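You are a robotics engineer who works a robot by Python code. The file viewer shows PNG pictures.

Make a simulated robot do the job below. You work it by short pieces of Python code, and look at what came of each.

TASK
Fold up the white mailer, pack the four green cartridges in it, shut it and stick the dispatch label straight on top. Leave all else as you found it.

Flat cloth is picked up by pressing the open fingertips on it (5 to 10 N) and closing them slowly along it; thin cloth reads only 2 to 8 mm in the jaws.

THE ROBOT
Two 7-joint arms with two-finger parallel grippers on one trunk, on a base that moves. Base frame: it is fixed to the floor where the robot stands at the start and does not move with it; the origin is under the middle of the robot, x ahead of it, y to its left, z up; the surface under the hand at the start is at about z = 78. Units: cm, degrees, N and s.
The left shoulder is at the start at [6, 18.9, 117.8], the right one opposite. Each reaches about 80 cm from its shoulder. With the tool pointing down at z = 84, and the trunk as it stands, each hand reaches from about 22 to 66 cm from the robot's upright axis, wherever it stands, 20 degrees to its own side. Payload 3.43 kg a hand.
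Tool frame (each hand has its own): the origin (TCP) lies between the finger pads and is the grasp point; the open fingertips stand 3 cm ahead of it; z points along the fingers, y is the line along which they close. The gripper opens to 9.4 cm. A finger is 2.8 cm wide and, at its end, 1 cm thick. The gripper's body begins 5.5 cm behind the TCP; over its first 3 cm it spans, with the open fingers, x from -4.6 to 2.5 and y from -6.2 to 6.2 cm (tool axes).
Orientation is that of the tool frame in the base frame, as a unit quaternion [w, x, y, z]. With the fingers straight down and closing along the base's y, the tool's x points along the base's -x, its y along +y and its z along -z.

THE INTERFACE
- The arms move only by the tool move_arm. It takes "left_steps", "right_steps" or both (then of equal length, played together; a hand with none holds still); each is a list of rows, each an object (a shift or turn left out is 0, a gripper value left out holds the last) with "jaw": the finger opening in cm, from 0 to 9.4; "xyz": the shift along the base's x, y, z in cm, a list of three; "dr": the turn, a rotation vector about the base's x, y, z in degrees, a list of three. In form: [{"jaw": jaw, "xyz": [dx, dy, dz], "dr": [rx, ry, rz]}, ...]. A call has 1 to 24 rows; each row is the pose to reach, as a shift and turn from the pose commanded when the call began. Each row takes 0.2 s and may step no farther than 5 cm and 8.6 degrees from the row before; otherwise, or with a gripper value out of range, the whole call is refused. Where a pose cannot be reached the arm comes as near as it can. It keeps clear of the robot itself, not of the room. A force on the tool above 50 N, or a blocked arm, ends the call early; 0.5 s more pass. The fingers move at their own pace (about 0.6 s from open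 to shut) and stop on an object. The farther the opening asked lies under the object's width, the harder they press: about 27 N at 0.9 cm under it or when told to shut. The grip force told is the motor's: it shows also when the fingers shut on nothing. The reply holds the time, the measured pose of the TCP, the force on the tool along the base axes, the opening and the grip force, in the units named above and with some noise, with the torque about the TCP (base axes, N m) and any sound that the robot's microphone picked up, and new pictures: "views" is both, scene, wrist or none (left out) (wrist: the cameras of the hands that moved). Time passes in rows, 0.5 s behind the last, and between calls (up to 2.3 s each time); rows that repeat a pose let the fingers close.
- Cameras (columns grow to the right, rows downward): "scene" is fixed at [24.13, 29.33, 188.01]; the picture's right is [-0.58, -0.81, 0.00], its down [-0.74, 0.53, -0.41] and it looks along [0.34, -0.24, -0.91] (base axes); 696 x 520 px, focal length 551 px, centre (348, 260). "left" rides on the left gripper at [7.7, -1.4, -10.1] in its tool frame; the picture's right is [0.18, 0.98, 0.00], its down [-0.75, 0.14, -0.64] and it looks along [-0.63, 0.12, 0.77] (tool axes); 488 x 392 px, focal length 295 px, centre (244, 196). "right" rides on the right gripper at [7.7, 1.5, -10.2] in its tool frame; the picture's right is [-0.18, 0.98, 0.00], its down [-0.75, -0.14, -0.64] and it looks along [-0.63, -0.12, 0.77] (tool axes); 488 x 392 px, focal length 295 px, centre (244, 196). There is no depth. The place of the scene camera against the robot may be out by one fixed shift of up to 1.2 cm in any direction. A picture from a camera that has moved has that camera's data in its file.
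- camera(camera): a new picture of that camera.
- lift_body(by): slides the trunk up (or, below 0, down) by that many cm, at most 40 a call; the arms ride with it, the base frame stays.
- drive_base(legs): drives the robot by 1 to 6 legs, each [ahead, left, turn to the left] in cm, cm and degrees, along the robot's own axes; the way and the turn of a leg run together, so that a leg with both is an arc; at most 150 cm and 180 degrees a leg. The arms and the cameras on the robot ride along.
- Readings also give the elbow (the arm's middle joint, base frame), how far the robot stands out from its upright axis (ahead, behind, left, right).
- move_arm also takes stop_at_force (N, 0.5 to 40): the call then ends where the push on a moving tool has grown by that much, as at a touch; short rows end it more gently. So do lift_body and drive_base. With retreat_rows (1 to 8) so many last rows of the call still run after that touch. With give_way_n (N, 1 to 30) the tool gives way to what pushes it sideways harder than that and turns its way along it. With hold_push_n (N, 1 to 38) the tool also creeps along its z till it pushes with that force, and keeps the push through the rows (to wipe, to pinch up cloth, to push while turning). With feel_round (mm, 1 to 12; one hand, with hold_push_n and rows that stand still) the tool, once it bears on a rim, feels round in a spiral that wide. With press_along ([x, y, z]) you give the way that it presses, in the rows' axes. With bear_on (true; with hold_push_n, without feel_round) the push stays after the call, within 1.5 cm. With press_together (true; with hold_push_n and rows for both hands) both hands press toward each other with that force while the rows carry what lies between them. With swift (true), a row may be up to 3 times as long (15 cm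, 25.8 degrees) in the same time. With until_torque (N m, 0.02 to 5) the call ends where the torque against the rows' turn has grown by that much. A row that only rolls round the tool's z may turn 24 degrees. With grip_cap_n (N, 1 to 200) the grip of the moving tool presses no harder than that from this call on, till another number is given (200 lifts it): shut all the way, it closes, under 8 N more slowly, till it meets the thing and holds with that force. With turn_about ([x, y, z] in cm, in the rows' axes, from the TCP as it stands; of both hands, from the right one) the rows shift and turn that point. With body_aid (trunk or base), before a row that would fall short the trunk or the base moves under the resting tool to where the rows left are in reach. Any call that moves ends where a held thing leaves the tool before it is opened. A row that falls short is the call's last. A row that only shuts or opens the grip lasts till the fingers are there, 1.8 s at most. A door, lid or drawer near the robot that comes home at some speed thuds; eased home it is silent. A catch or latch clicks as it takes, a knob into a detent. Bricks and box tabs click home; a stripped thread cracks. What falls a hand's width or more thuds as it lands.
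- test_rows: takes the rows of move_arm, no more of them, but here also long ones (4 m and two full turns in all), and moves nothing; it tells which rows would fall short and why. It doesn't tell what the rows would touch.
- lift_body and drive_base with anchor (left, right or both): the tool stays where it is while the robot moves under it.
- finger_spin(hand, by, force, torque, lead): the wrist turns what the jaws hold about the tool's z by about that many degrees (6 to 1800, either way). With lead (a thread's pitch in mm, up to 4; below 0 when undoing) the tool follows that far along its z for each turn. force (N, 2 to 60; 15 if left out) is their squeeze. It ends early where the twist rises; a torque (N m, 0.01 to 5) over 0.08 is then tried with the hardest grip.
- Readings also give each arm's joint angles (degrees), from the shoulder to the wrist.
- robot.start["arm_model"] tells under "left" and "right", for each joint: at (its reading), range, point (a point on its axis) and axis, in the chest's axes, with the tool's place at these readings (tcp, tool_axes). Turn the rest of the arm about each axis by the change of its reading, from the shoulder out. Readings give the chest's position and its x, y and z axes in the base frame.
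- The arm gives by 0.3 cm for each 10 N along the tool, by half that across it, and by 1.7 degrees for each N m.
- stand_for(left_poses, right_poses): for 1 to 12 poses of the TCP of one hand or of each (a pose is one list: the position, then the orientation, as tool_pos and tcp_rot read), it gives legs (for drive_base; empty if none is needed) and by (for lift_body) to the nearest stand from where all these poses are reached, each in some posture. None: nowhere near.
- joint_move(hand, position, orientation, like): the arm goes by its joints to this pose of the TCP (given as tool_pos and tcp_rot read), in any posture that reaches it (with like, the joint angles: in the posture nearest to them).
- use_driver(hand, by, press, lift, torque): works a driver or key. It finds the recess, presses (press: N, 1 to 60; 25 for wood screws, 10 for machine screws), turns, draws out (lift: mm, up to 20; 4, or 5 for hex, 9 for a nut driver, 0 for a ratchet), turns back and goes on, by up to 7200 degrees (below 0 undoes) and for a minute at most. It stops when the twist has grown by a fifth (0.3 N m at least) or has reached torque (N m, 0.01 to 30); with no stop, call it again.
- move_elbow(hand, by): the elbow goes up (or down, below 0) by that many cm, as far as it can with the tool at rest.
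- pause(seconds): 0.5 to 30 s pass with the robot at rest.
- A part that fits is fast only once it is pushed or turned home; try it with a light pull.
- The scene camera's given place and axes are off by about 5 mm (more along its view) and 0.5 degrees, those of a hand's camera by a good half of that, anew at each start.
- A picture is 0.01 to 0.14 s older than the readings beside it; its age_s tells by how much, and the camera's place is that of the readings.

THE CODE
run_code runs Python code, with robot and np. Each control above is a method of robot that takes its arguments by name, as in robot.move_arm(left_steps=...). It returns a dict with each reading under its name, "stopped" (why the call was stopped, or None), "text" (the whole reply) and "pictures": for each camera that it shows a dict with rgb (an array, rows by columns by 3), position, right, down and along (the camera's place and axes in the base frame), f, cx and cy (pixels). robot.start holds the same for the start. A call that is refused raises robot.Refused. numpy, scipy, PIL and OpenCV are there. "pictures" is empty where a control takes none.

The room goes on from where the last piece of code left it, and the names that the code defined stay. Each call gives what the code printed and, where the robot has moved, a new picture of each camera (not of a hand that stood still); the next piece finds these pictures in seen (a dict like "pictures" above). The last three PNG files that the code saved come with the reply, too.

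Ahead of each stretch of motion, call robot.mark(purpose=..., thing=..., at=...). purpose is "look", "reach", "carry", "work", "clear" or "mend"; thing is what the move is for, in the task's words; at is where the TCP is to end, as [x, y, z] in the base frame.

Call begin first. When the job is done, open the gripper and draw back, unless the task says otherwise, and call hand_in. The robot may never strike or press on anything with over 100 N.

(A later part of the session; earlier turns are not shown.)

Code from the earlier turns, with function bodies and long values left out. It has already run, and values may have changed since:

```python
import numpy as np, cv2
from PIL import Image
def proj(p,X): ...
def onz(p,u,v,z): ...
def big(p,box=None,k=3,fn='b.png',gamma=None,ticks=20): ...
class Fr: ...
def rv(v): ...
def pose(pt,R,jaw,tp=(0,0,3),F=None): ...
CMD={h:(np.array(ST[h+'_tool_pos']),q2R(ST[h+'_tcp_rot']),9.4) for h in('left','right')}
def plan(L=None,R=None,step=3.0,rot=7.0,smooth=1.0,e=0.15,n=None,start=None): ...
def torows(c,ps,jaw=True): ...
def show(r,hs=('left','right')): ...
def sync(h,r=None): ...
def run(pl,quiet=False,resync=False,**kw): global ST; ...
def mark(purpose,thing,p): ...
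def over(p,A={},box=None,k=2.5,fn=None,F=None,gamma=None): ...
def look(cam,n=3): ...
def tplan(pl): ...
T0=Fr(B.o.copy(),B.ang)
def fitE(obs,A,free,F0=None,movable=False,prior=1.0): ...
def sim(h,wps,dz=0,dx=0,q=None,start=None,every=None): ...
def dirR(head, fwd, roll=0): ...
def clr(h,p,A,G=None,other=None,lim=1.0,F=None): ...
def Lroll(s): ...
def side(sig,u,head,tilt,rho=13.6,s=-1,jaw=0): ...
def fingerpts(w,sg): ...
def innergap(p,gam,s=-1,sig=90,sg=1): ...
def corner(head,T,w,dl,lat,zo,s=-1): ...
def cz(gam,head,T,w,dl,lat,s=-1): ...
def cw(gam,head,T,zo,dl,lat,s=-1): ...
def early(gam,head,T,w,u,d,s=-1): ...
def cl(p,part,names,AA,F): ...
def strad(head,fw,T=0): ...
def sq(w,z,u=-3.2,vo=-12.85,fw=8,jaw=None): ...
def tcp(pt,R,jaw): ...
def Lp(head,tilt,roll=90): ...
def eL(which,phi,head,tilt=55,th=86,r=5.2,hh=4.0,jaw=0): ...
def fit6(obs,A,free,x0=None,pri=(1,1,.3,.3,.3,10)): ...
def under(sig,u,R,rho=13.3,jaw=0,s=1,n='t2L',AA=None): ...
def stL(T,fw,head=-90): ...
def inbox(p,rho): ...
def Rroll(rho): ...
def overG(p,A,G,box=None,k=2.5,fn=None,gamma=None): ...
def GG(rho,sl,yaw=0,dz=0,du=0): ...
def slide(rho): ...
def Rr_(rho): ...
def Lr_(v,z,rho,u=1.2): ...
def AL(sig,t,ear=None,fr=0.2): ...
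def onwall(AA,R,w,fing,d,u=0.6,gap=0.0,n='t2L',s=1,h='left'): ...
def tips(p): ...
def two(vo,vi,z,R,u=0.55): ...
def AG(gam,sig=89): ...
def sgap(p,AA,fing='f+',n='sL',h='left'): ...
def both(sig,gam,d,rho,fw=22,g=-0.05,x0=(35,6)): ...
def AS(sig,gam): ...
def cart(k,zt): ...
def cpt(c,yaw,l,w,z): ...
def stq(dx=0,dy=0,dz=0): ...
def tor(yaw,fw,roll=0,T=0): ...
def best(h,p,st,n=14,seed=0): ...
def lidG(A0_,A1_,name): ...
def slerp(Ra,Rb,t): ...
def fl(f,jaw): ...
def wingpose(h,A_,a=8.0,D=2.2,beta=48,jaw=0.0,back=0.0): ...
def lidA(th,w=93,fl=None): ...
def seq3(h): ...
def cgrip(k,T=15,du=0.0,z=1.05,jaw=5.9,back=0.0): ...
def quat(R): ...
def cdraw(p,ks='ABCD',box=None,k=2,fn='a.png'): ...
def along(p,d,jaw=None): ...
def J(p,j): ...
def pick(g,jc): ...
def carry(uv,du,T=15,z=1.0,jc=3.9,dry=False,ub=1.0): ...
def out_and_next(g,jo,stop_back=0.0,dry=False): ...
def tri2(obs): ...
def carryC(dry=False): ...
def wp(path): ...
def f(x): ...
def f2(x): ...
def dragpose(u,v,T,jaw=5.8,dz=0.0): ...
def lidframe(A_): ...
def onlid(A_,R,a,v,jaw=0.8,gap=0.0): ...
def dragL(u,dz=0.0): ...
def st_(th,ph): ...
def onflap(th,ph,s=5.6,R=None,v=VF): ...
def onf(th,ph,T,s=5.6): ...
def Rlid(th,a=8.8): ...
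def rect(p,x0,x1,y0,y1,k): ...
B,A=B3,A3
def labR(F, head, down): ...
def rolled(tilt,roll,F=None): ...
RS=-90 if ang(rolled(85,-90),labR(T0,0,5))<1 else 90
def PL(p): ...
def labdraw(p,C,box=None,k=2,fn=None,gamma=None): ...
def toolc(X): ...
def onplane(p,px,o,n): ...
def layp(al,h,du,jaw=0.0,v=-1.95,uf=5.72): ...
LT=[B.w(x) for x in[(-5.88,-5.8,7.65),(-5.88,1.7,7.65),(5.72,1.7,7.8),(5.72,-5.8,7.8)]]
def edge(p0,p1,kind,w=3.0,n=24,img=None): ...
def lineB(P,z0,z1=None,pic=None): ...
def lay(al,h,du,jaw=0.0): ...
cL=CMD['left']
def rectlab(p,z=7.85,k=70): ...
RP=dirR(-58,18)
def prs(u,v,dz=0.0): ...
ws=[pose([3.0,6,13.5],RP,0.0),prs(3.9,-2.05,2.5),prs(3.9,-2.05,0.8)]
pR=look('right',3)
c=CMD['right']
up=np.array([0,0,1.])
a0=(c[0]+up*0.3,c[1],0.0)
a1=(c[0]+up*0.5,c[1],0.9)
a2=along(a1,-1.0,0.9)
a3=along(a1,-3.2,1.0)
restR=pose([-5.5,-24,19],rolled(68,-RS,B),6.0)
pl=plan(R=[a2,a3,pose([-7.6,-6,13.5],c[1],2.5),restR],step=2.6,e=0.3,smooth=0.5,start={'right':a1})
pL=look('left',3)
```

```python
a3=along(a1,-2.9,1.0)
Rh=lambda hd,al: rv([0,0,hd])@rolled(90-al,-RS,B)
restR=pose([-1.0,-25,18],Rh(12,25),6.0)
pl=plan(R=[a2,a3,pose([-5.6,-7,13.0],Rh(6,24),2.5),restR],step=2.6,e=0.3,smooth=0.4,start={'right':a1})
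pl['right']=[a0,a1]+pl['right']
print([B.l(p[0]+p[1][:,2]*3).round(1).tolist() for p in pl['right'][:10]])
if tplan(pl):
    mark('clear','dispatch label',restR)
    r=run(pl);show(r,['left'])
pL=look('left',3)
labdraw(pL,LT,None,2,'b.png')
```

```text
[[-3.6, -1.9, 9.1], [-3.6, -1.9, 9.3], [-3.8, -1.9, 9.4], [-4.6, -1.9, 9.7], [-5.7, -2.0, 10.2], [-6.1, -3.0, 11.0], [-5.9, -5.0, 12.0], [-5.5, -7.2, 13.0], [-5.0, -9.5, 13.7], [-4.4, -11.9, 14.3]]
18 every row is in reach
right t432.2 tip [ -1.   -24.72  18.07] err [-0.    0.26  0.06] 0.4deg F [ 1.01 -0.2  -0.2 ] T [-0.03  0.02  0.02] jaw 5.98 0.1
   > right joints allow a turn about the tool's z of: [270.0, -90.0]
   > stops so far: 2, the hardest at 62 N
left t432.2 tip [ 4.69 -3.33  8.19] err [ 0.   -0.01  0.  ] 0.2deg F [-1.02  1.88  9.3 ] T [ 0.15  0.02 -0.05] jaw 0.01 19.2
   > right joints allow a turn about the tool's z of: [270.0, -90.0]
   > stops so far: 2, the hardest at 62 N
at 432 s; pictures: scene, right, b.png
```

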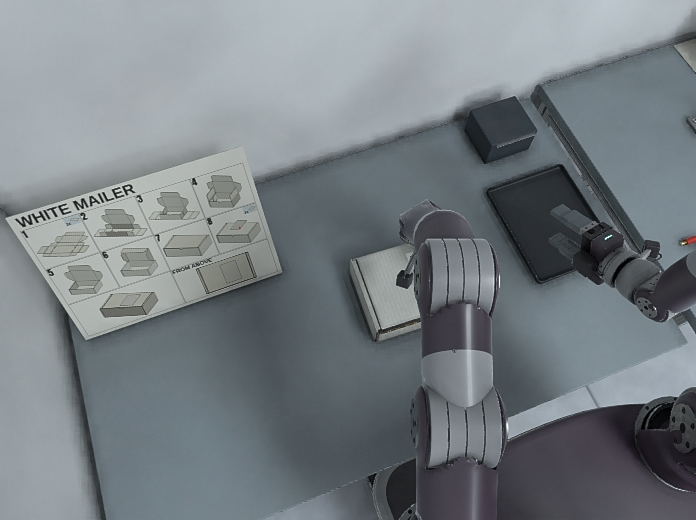

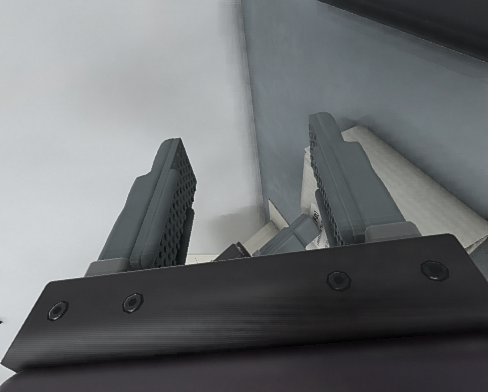

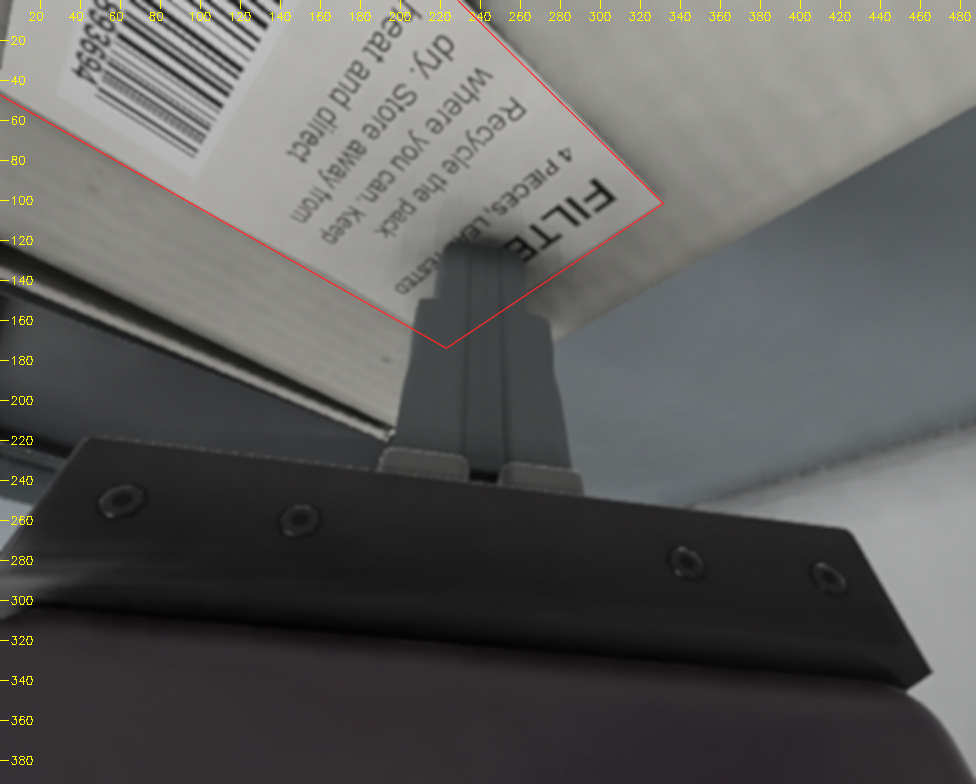

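```python
ps0=look('scene',4);pL0=look('left',3)
c=CMD['left']
e_=(c[0]+B.d([-1.2,0,0]),c[1],0.0)
mark('work','dispatch label',e_)
r=run(plan(L=[e_],step=0.35,e=0.1),hold_push_n=8,press_along=[0,0,-1],resync=True)
pL=look('left',3);ps=look('scene',4)
labdraw(pL,LT,None,2,'b.png')
Image.fromarray(np.hstack([big(ps0,(340,235,430,350),6,None,ticks=10),big(ps,(340,235,430,350),6,None,ticks=10)])).save('a.png')
```

```text
left t433.4 tip [ 3.63 -3.42  8.24] err [ 0.14 -0.09  0.05] 0.2deg F [ 3.92 -0.12  8.5 ] T [ 0.07 -0.15 -0.05] jaw 0.01 19.6
   > left joints allow a turn about the tool's z of: [290.0, -60.0]
   > stops so far: 2, the hardest at 62 N
at 433 s; pictures: scene, left, b.png, a.png
```

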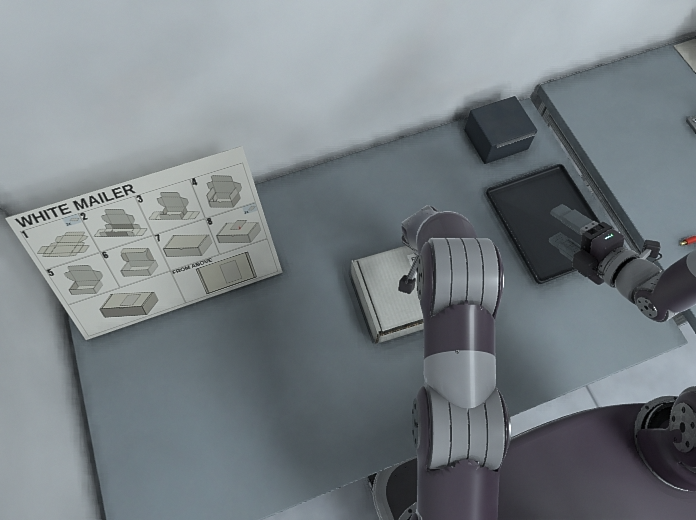

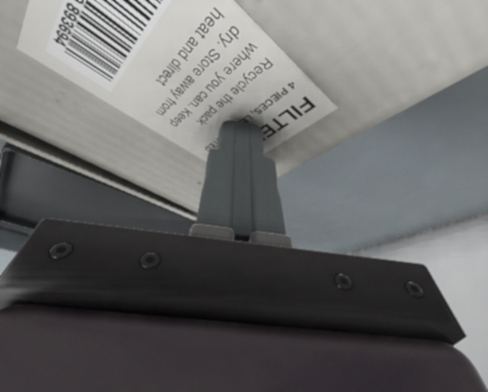

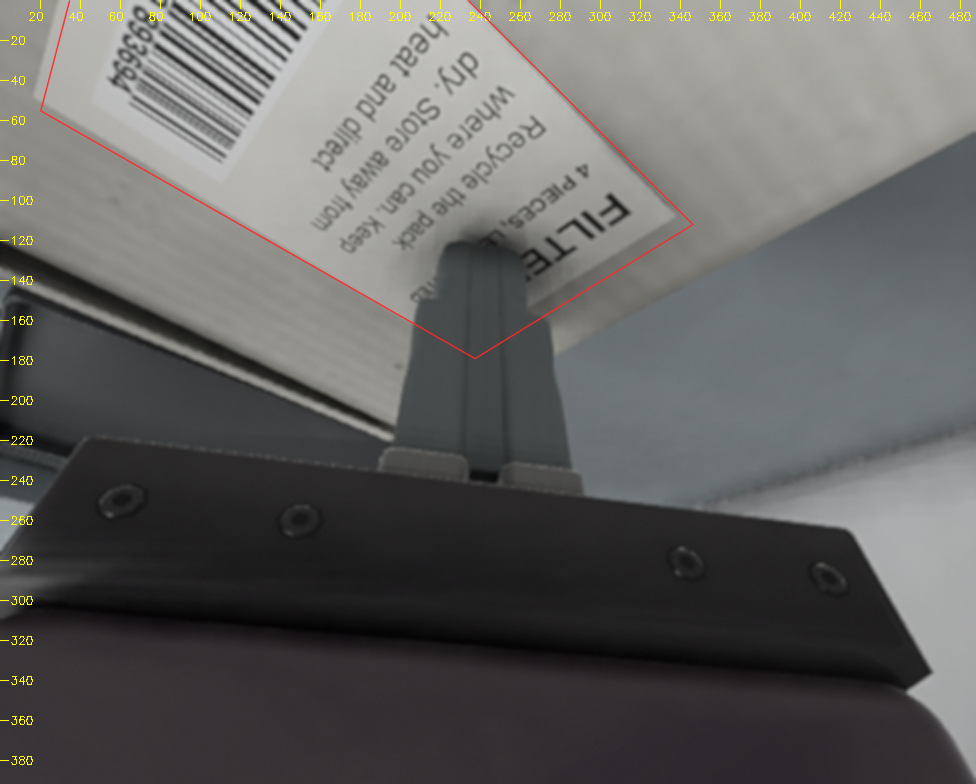

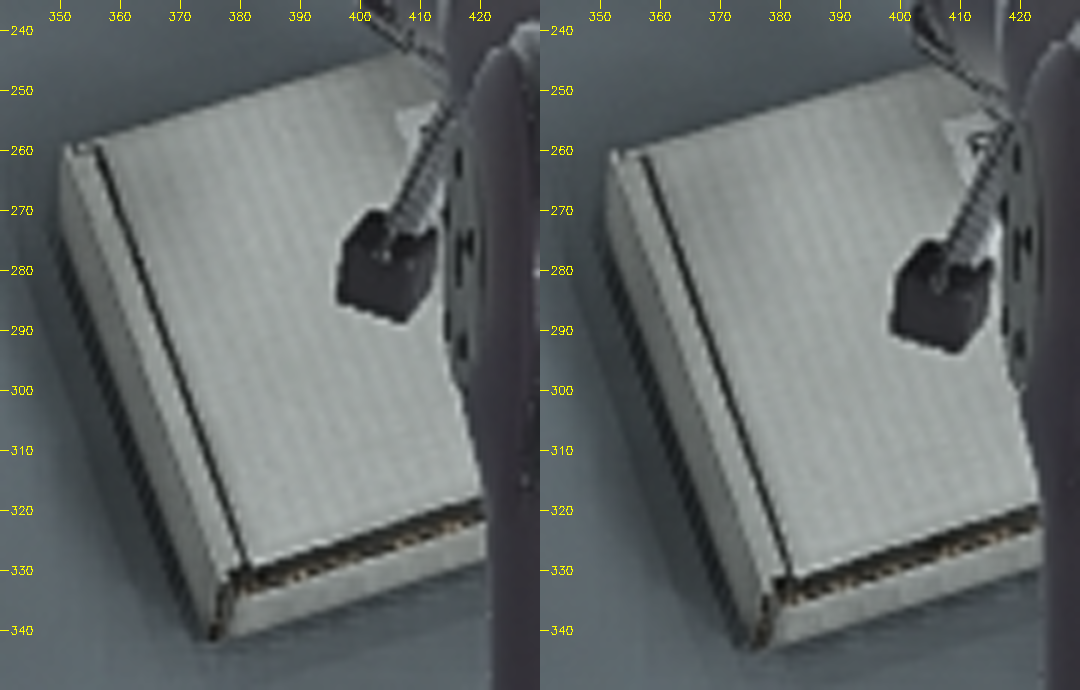

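```python
B=Fr(B.w([-0.4,-0.03,0]),B.ang-0.37)
def contact(): 
    c=CMD['left'];return B.l(c[0]+c[1]@[1.4,0,3])
def wipe(pts,f,step=0.9):
    c=CMD['left'];k=contact()
    ws=[(c[0]+B.d([u-k[0],v-k[1],0.023*(u-k[0])]),c[1],0.0) for u,v in pts]
    pl=plan(L=ws,step=step,e=0.15,smooth=0.4)
    pl['left']=[c]+pl['left']
    if not tplan(pl): return {'stopped':'reach'}
    mark('work','dispatch label',ws[-1])
    return run(pl,hold_push_n=f,press_along=[0,0,-1],resync=True)
def press(f):
    c=CMD['left'];mark('work','dispatch label',c)
    return run({'left':[c]*3},hold_push_n=f,press_along=[0,0,-1],resync=True)
r=wipe([(0.0,-2.05)],4.5)
if not r['stopped']: r=press(12)
if not r['stopped']: r=wipe([(-4.1,-2.05)],4.5)
if not r['stopped']: r=press(12)
print(contact())
pL=look('left',3);ps=look('scene',4)
LT=[B.w(x) for x in[(-5.85,-5.8,7.6),(-5.85,1.7,7.6),(5.75,1.7,7.8),(5.75,-5.8,7.8)]]
labdraw(pL,LT,None,2,'b.png')
over(ps,A,(330,190,530,360),5,'a.png')
```

```text
6 every row is in reach
left t435.0 tip [ 0.61 -3.23  8.1 ] err [-0.08 -0.06 -0.06] 0.3deg F [1.93 0.21 4.9 ] T [-0.   -0.09  0.01] jaw 0.01 19.5
   > left joints allow a turn about the tool's z of: [290.0, -70.0]
   > stops so far: 2, the hardest at 62 N
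left t435.8 tip [ 0.62 -3.23  8.09] err [-0.01 -0.   -0.01] 0.3deg F [ 1.39 -0.39 12.2 ] T [ 0.03 -0.07 -0.05] jaw 0.01 19.5
   > left joints allow a turn about the tool's z of: [290.0, -70.0]
   > stops so far: 2, the hardest at 62 N
7 every row is in reach
left t437.7 tip [-3.31 -3.04  8.12] err [0.08 0.14 0.12] 0.2deg F [ 3.89 -0.63  6.6 ] T [-0.   -0.18 -0.02] jaw 0.01 19.2
   > left joints allow a turn about the tool's z of: [300.0, -100.0]
   > stops so far: 2, the hardest at 62 N
left t438.6 tip [-3.43 -3.03  8.05] err [-0.13  0.01 -0.07] 0.2deg F [ 2.68 -0.81 12.5 ] T [ 0.07 -0.07  0.05] jaw 0.01 19.0
   > left joints allow a turn about the tool's z of: [300.0, -100.0]
   > stops so far: 2, the hardest at 62 N
[-4.14 -1.91  7.61]
at 439 s; pictures: scene, left, b.png, a.png
```

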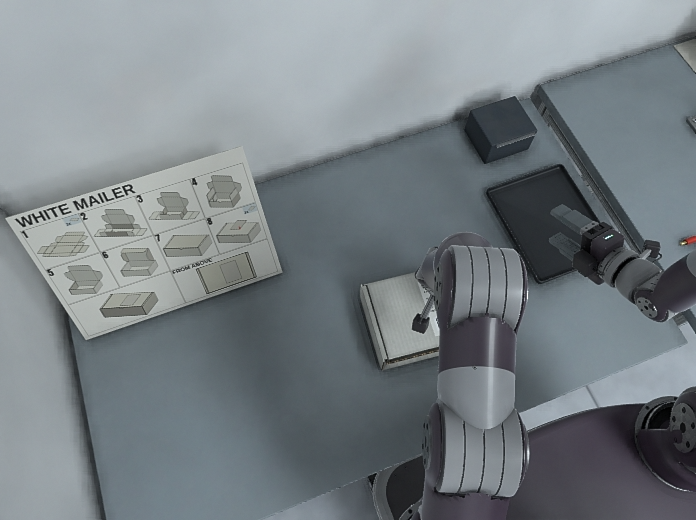

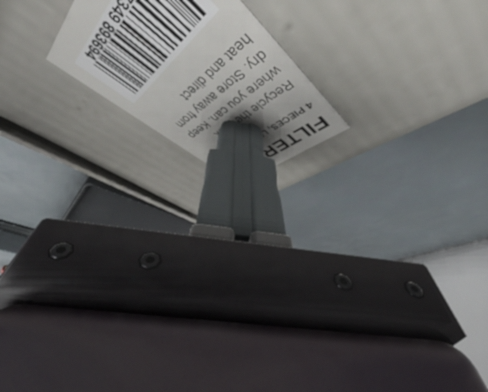

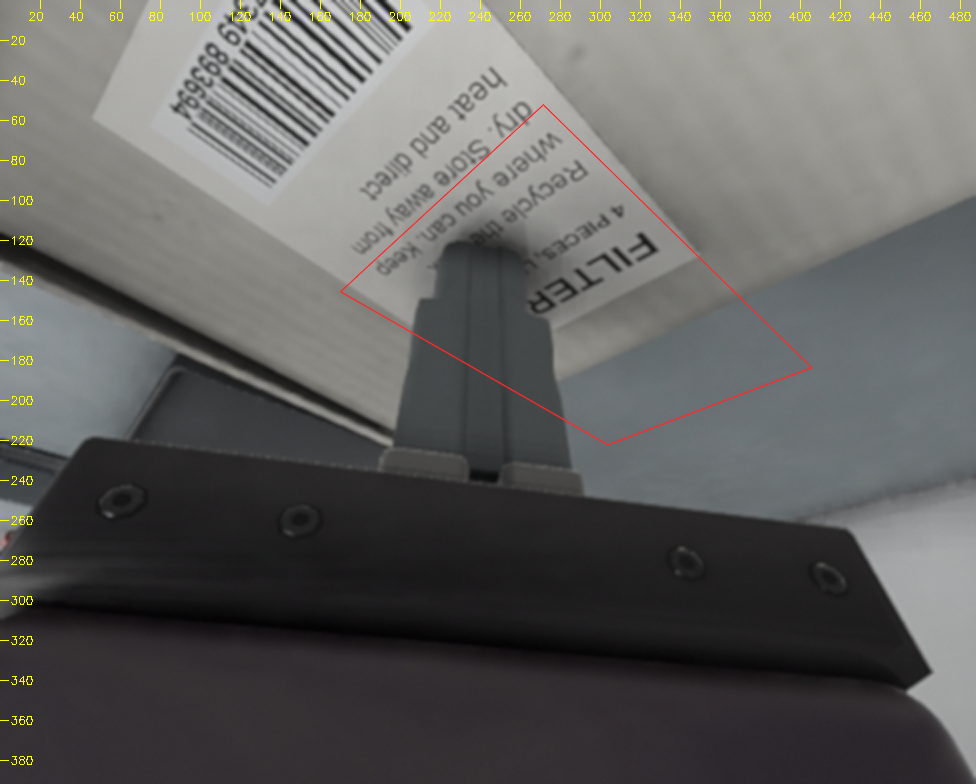

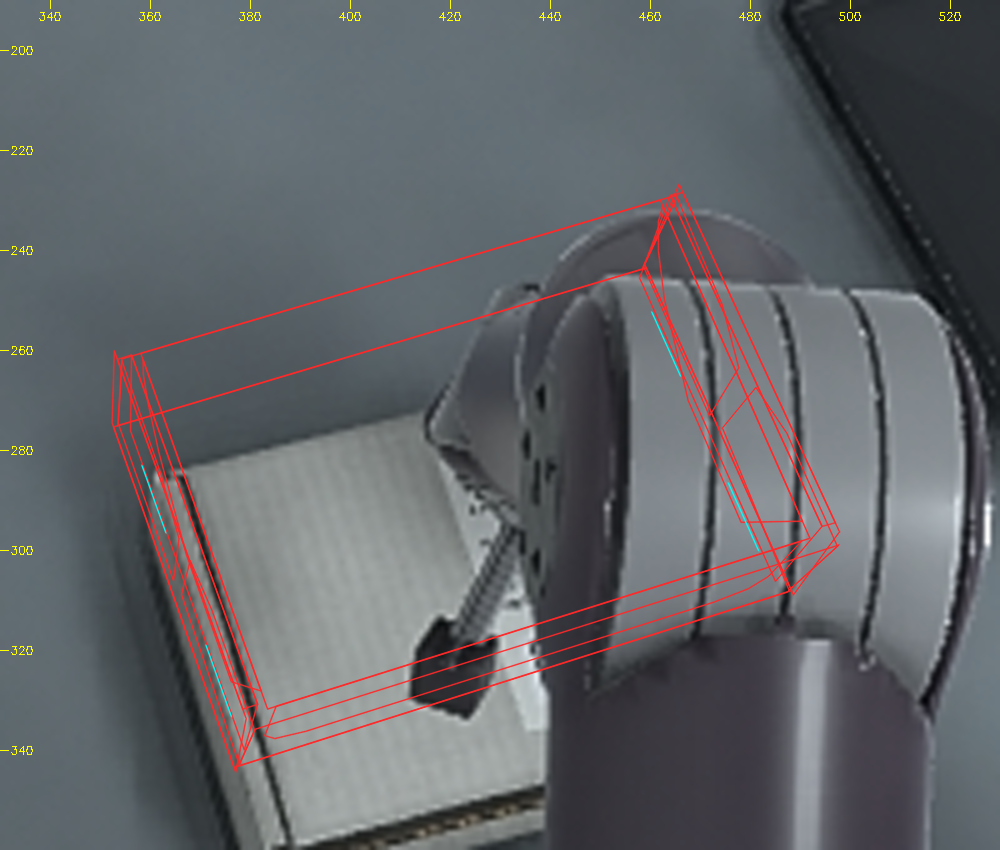

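```python
Bold=B
Cn={k:Bold.l(onz(pL,*px,78+z)) for k,px,z in(('nearR',(46,58.5),7.58),('farL',(350,128),7.8))};print(Cn)
obs=[(ps,'sL',(8.1,20.05),(361,284.7)),(ps,'b',[(15.45,12),(15.45,-12)],(372,283)),(ps,'b',[(15.45,12),(15.45,-12)],(412,272.8)),(ps,'lid',[(16,11.4),(31,11.4)],(368.5,290)),(ps,'lid',[(16,11.4),(31,11.4)],(387.5,355)),(ps,'lid',[(31,11),(31,-11)],(400,356)),(ps,'lid',[(31,11),(31,-11)],(436,347))]
B,_=fitE(obs,A,[],F0=Fr(Bold.w([-5.8,0,0]),Bold.ang-2),movable=True,prior=.05)
print(T0.l(B.o),B.ang-T0.ang,'contact',contact(),{k:B.l(Bold.w(v)).round(2) for k,v in Cn.items()})
LT=[B.w(x) for x in[(-5.85,-5.8,7.6),(-5.85,1.7,7.6),(5.75,1.7,7.8),(5.75,-5.8,7.8)]]
labdraw(pL,LT,None,2,'b.png')
over(ps,A,(330,220,530,390),5,'a.png')
```

```text
{'nearR': array([-12.15,  -4.85,   7.58]), 'farL': array([-0.51,  1.78,  7.8 ])}
shift [-0.21  0.43 -0.66] {} res [ 0.  -0.8 -0.2 -0.2 -0.5  0.2 -0.5  0.2]
[ 7.04 -5.19  0.  ] -5.778805266726577 contact [ 1.96 -2.26  7.61] {'nearR': array([-5.9 , -5.57,  7.58]), 'farL': array([5.42, 1.6 , 7.8 ])}
at 439 s; pictures: b.png, a.png
```

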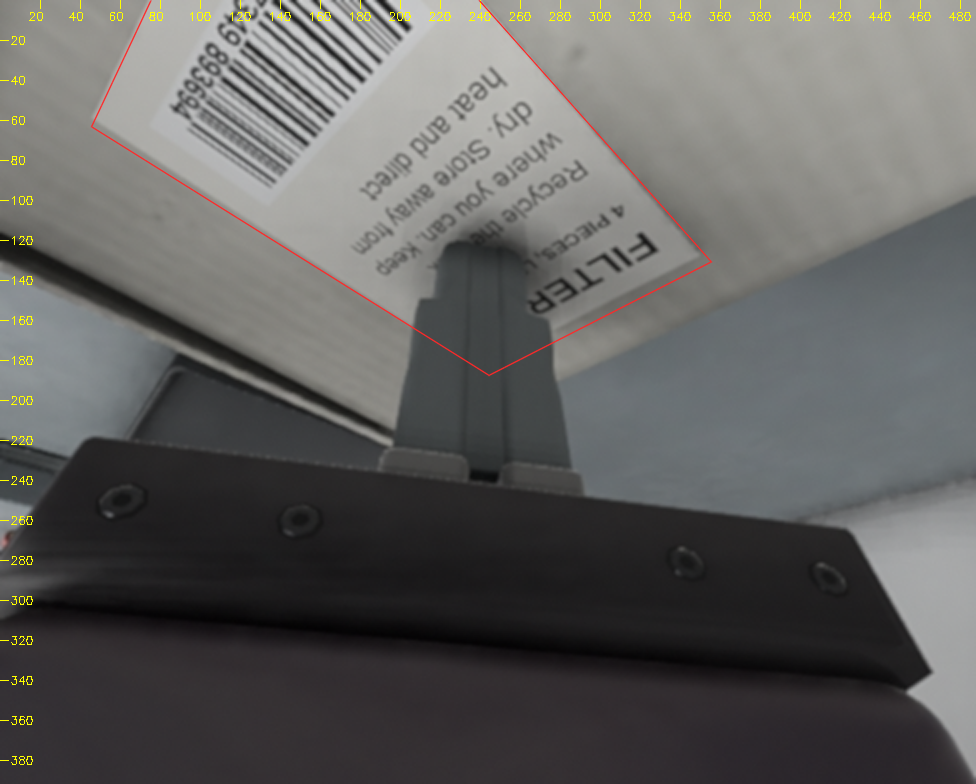

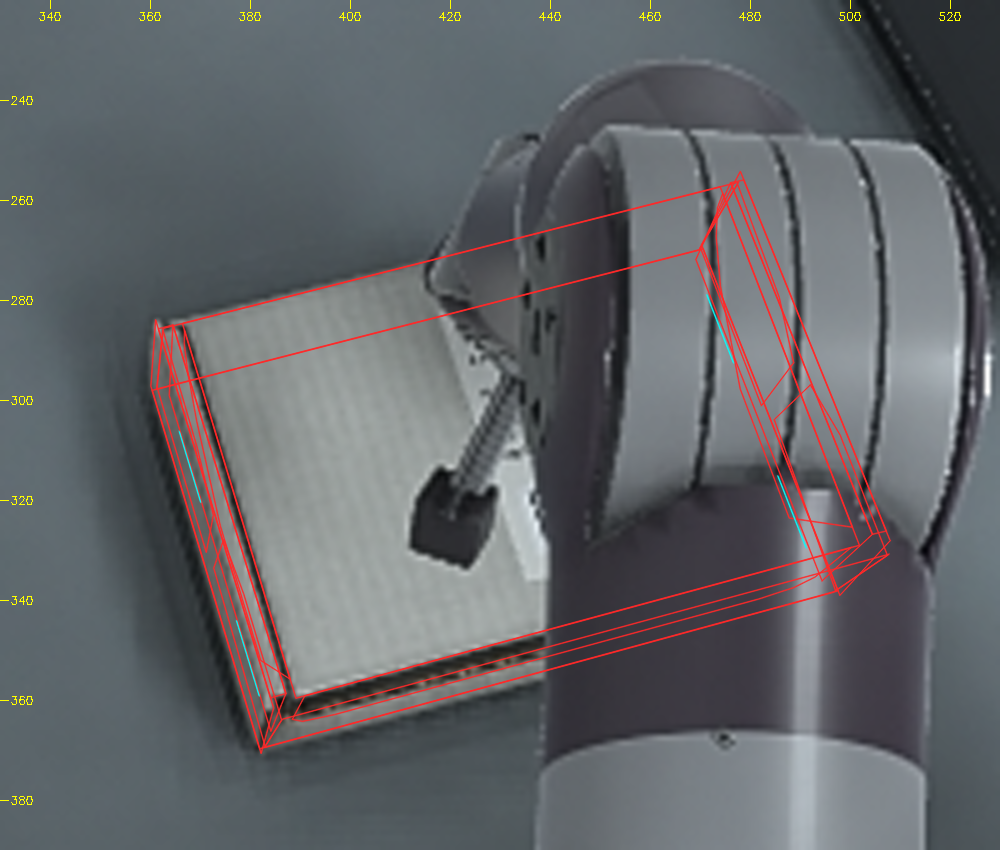

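```python
def dab(u,v,f=12):
    c=CMD['left'];k=contact()
    at=lambda uu,vv,dz:(c[0]+B.d([uu-k[0],vv-k[1],0.023*(uu-k[0])+dz]),c[1],0.0)
    rows=[at(k[0],k[1],0.6),at((k[0]+u)/2,(k[1]+v)/2,1.0),at(u,v,0.8),at(u,v,0.35),at(u,v,0.12)]
    if not tplan({'left':rows}): return {'stopped':'reach'}
    mark('work','dispatch label',rows[-1])
    r=run({'left':rows})
    if r['stopped']: return r
    c=CMD['left']
    return run({'left':[c]*4},hold_push_n=f,press_along=[0,0,-1],resync=True)
r=dab(-0.4,-2.05)
if not r['stopped']: r=dab(-4.3,-2.05)
print(contact())
pL=look('left',3)
labdraw(pL,LT,None,2,'b.png')
```

```text
5 every row is in reach
left t439.8 tip [ 0.26 -3.26  8.03] err [-0.09 -0.12 -0.09] 0.3deg F [-0.8   0.13  9.7 ] T [ 0.01 -0.01 -0.01] jaw 0.01 19.1
   > left joints allow a turn about the tool's z of: [300.0, -120.0]
   > stops so far: 2, the hardest at 62 N
left t440.7 tip [ 0.26 -3.25  8.03] err [-0.09 -0.12 -0.09] 0.3deg F [ 0.34  0.23 10.9 ] T [ 0.07  0.01 -0.02] jaw 0.01 19.4
   > left joints allow a turn about the tool's z of: [300.0, -120.0]
   > stops so far: 2, the hardest at 62 N
5 every row is in reach
left t442.1 tip [-3.41 -3.22  7.95] err [ 0.13 -0.07 -0.11] 0.1deg F [-0.08  1.36  8.8 ] T [ 0.04  0.   -0.01] jaw 0.01 19.1
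   > left joints allow a turn about the tool's z of: [290.0, -150.0]
   > stops so far: 2, the hardest at 62 N
left t443.1 tip [-3.42 -3.22  7.95] err [ 0.12 -0.08 -0.11] 0.0deg F [ 0.46  0.49 11.1 ] T [0.09 0.   0.01] jaw 0.01 19.8
   > left joints allow a turn about the tool's z of: [290.0, -150.0]
   > stops so far: 2, the hardest at 62 N
[-4.18 -2.13  7.51]
at 443 s; pictures: scene, left, b.png
```

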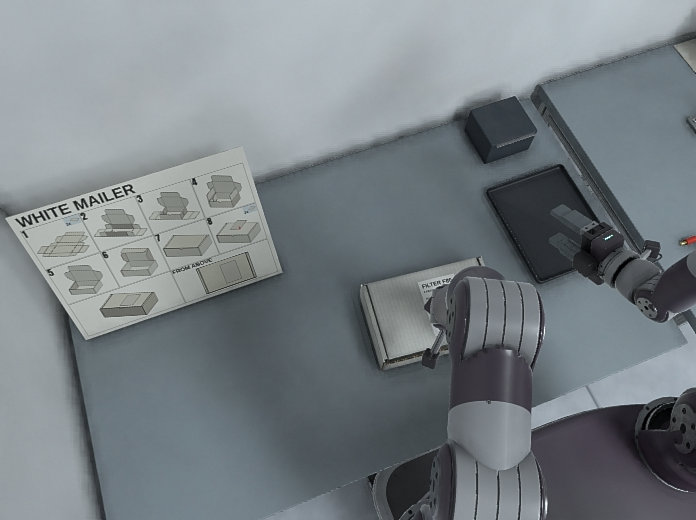

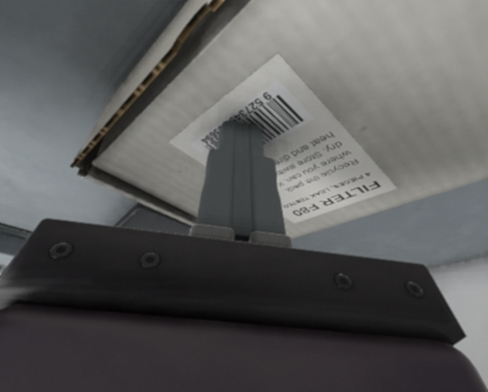

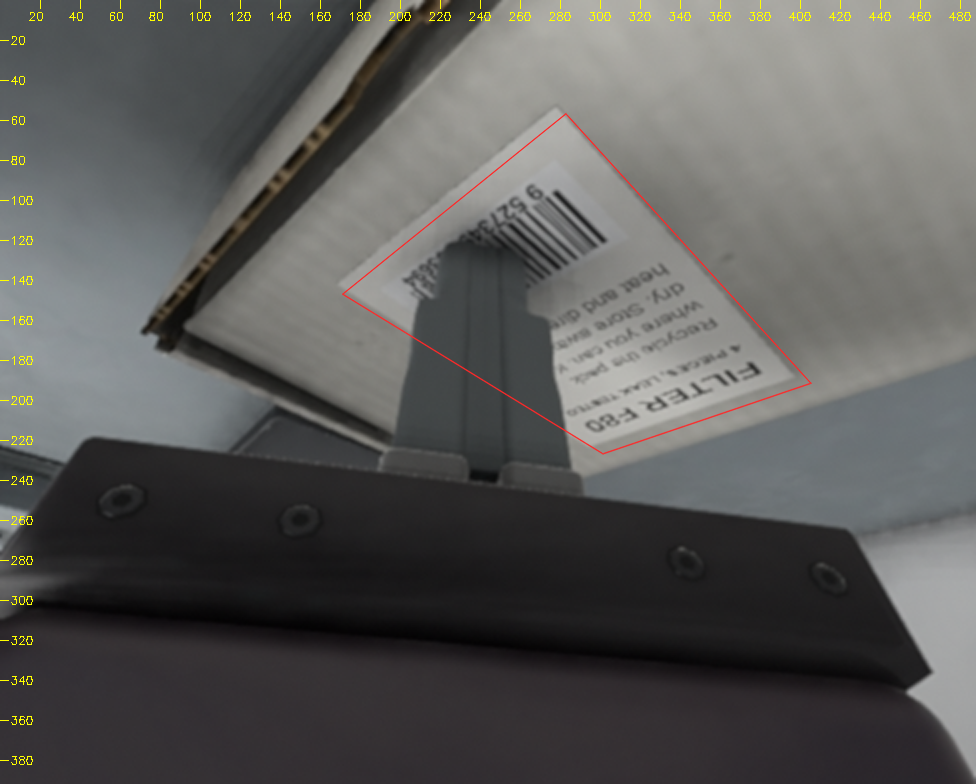

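```python
c=CMD['left']
restL=pose([1,25,19],dirR(-45,30),6.0)
pl=plan(L=[(c[0]+[0,0,3.0],c[1],0.5),pose([-2,6,16],c[1],3.0),restL],step=3.0,e=0.25)
if tplan(pl):
    mark('clear','white mailer',restL)
    r=run(pl)
ps=look('scene',10);pL=look('left',4);pR=look('right',4)
big(ps,(345,240,525,385),6.5,'a.png',gamma=.9,ticks=10)
Image.fromarray(np.hstack([over(pL,A,None,1.5),over(pR,A,None,1.5)])).save('b.png')
Image.fromarray(np.asarray(ps['rgb']).astype(np.uint8)).resize((1392,1040),Image.BICUBIC).save('c.png')
```

```text
15 every row is in reach
left t447.0 tip [ 0.88 25.13 18.62] err [-0.11  0.14 -0.38] 0.5deg F [ 0.28  0.11 -0.2 ] T [ 0.   -0.01  0.01] jaw 6.0 0.1
   > left joints allow a turn about the tool's z of: [240.0, -120.0]
   > stops so far: 2, the hardest at 62 N
at 447 s; pictures: scene, left, a.png, b.png, c.png
```

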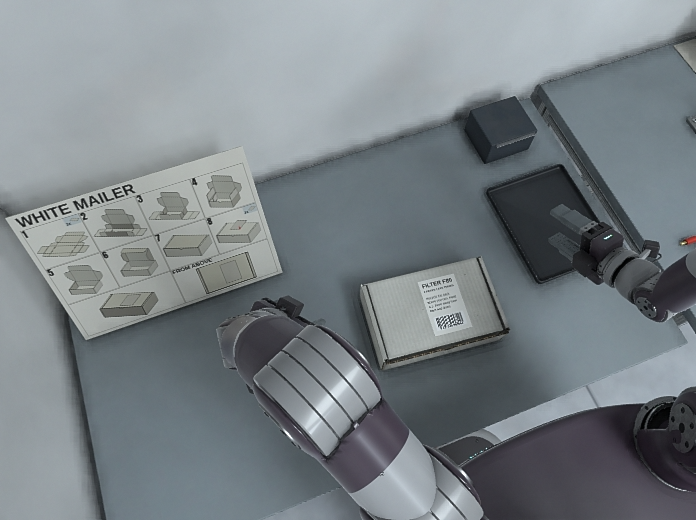

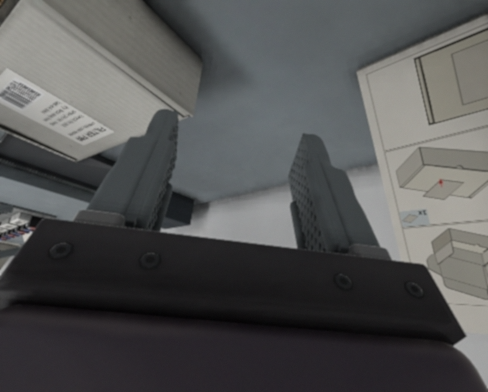

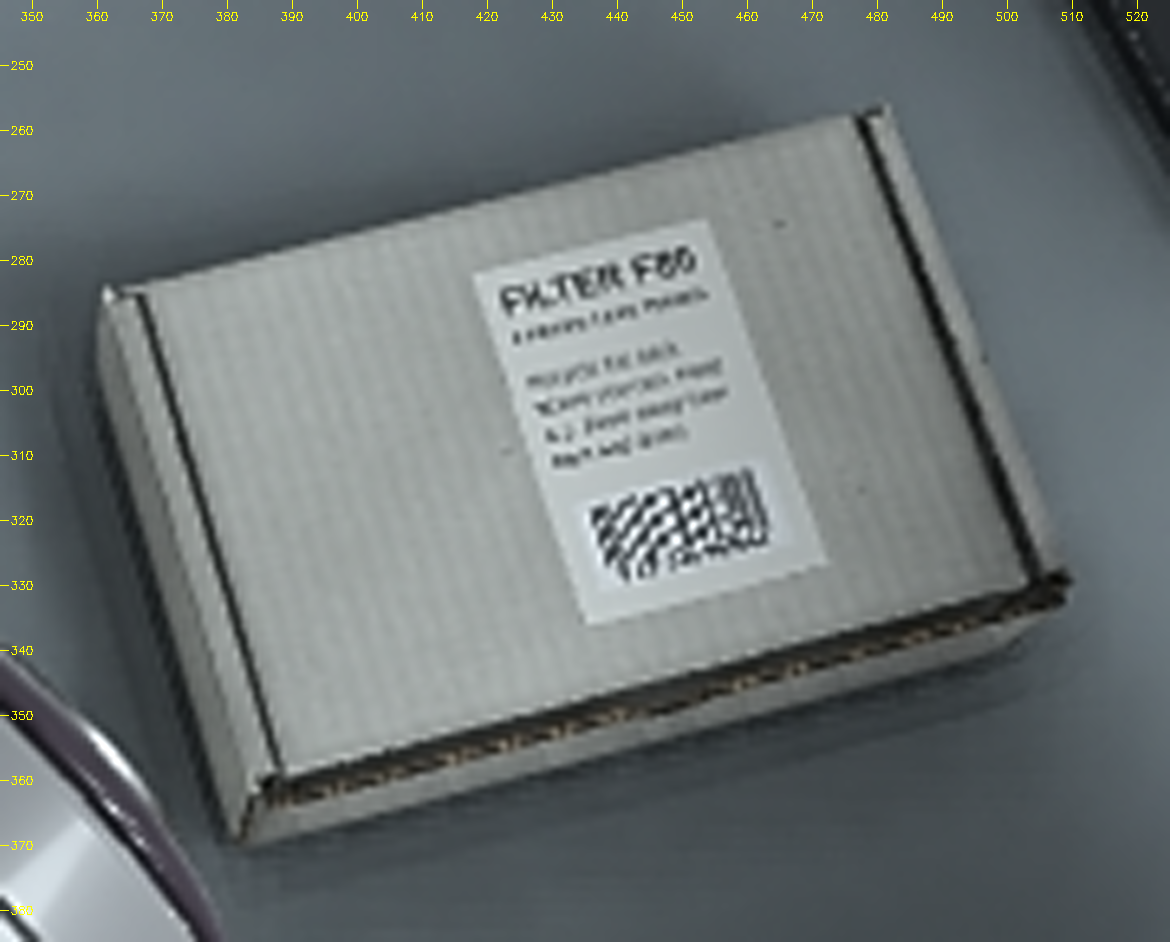

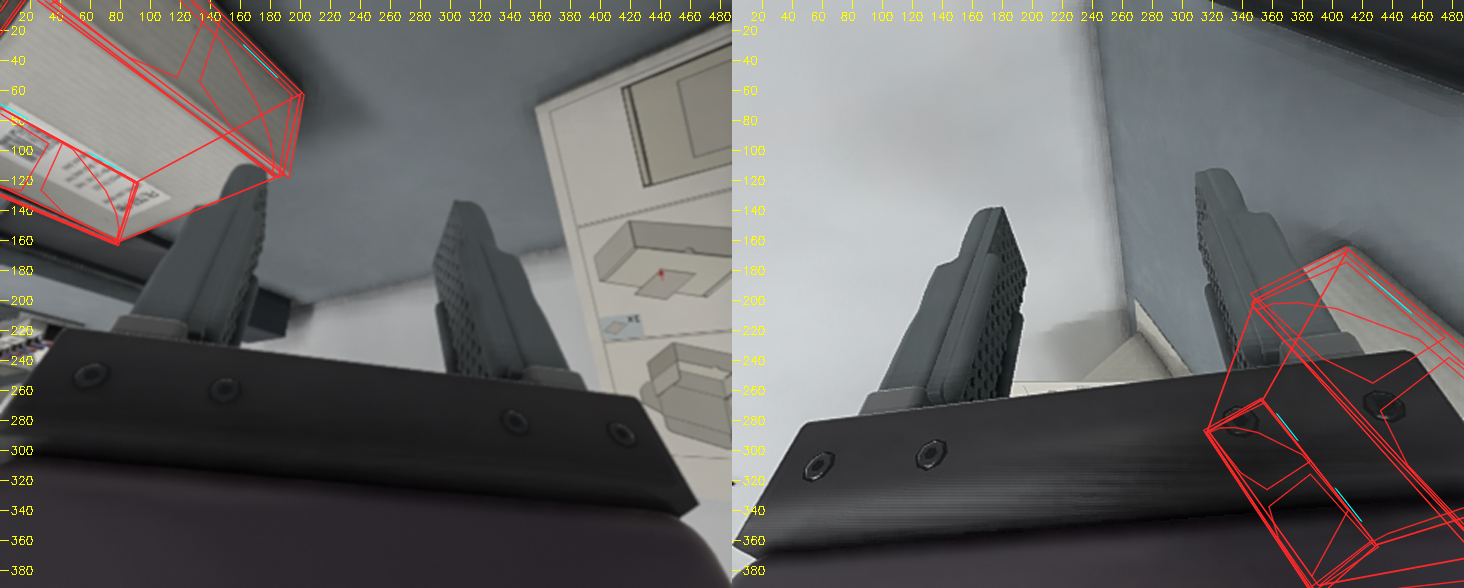

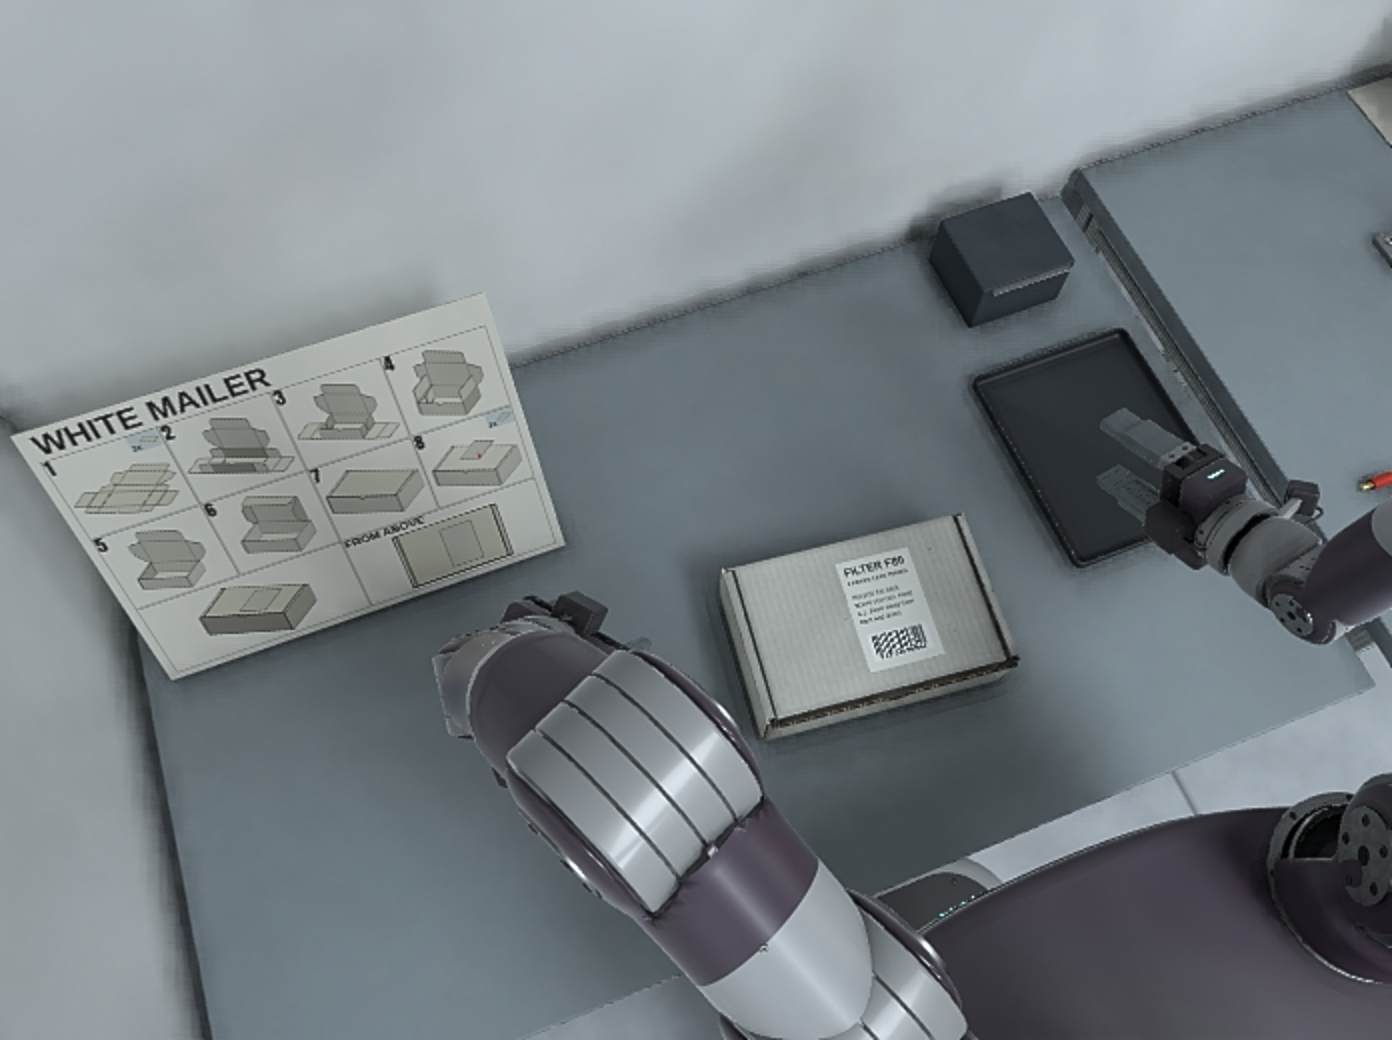

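```python
def meas(pic):
    im=np.asarray(pic['rgb']).astype(float).mean(2)
    o={}
    o['lid back']=lineB(edge((372,283),(472,258),'up',img=im),7.85,pic=pic)
    o['lid front']=lineB(edge((392,358.3),(499,331),'down',2,img=im),7.55,pic=pic)
    o['left gap']=lineB(edge((368,289),(387,356),'dark',2.5,img=im),7.8,7.6,pic=pic)
    o['right gap']=lineB(edge((479,262),(503,325),'dark',2.5,img=im),7.8,7.6,pic=pic)
    o['label left']=lineB(edge((418.7,285),(434.5,333),'down',1.8,img=im),7.8,7.6,pic=pic)
    o['label right']=lineB(edge((455,277),(471.7,323),'up',1.8,img=im),7.8,7.6,pic=pic)
    o['label far']=lineB(edge((420,281.2),(451,274.2),'up',1.8,img=im),7.8,pic=pic)
    o['label near']=lineB(edge((438,335.5),(470,327.3),'down',1.8,img=im),7.6,pic=pic)
    return o
m0=meas(ps);pL1=look('left',6)
r=robot.pause(seconds=8);ST=r
ps2=look('scene',10);pL2=look('left',6);m1=meas(ps2)
for k in m0: print(k,m0[k],m1[k])
Image.fromarray(np.hstack([big(pL1,(0,0,220,180),3.2,None),big(pL2,(0,0,220,180),3.2,None)])).save('a.png')
show(r)
```

```text
lid back (array([ 7.62, -0.25]), np.float64(-0.69)) (array([ 7.62, -0.25]), np.float64(-0.69))
lid front (array([-8.02,  0.2 ]), np.float64(-0.61)) (array([-8.02,  0.2 ]), np.float64(-0.61))
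left gap (array([-0.35, 11.5 ]), np.float64(-0.56)) (array([-0.35, 11.5 ]), np.float64(-0.56))
right gap (array([ -0.52, -11.85]), np.float64(-0.64)) (array([ -0.52, -11.85]), np.float64(-0.65))
label left (array([-0.27,  1.52]), np.float64(-1.04)) (array([-0.27,  1.52]), np.float64(-1.04))
label right (array([-0.4 , -6.07]), np.float64(-0.96)) (array([-0.4 , -6.07]), np.float64(-0.96))
label far (array([ 5.43, -2.34]), np.float64(-0.84)) (array([ 5.43, -2.34]), np.float64(-0.87))
label near (array([-6.01, -2.2 ]), np.float64(-0.28)) (array([-6.01, -2.2 ]), np.float64(-0.27))
left t455.0 tip [ 0.88 25.12 18.61] err [-0.1   0.13 -0.39] 0.5deg F [ 0.56 -0.64  0.  ] T [0.   0.   0.01] jaw 6.0 0.1
right t455.0 tip [  6.76 -24.88  17.98] err [ 0.03  0.23 -0.03] 0.5deg F [ 0.48 -0.14  0.2 ] T [-0.01  0.02  0.01] jaw 5.98 0.1
   > stops so far: 2, the hardest at 62 N
at 455 s; pictures: scene, a.png
```

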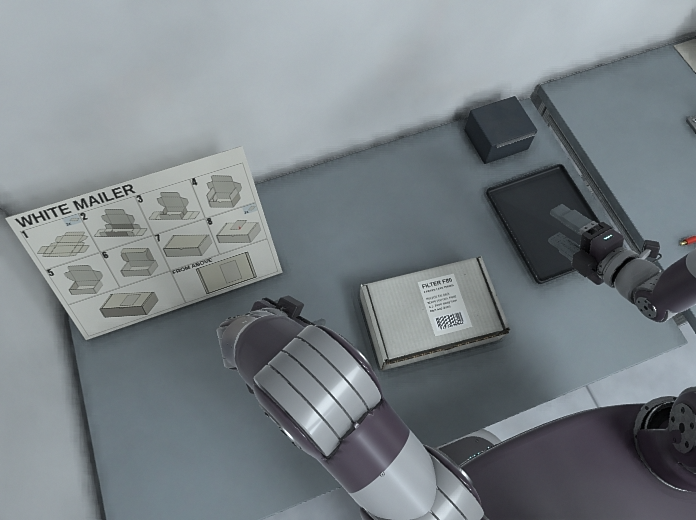

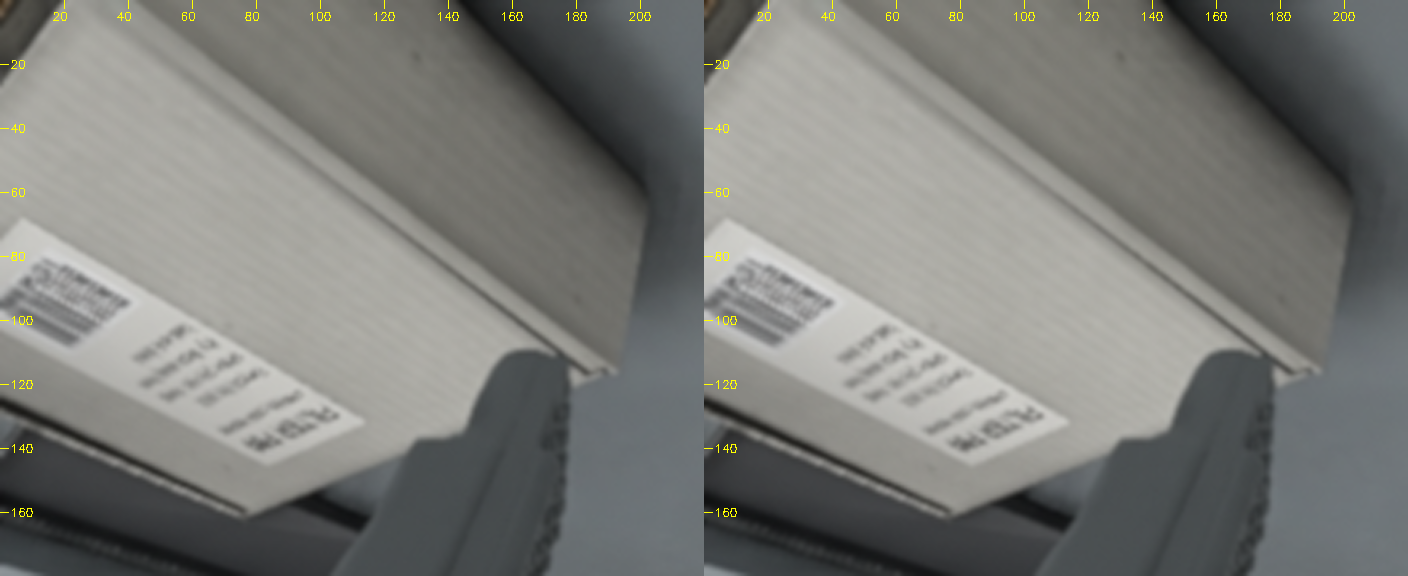

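Request:
hand_in()

```text
Handed in.
```

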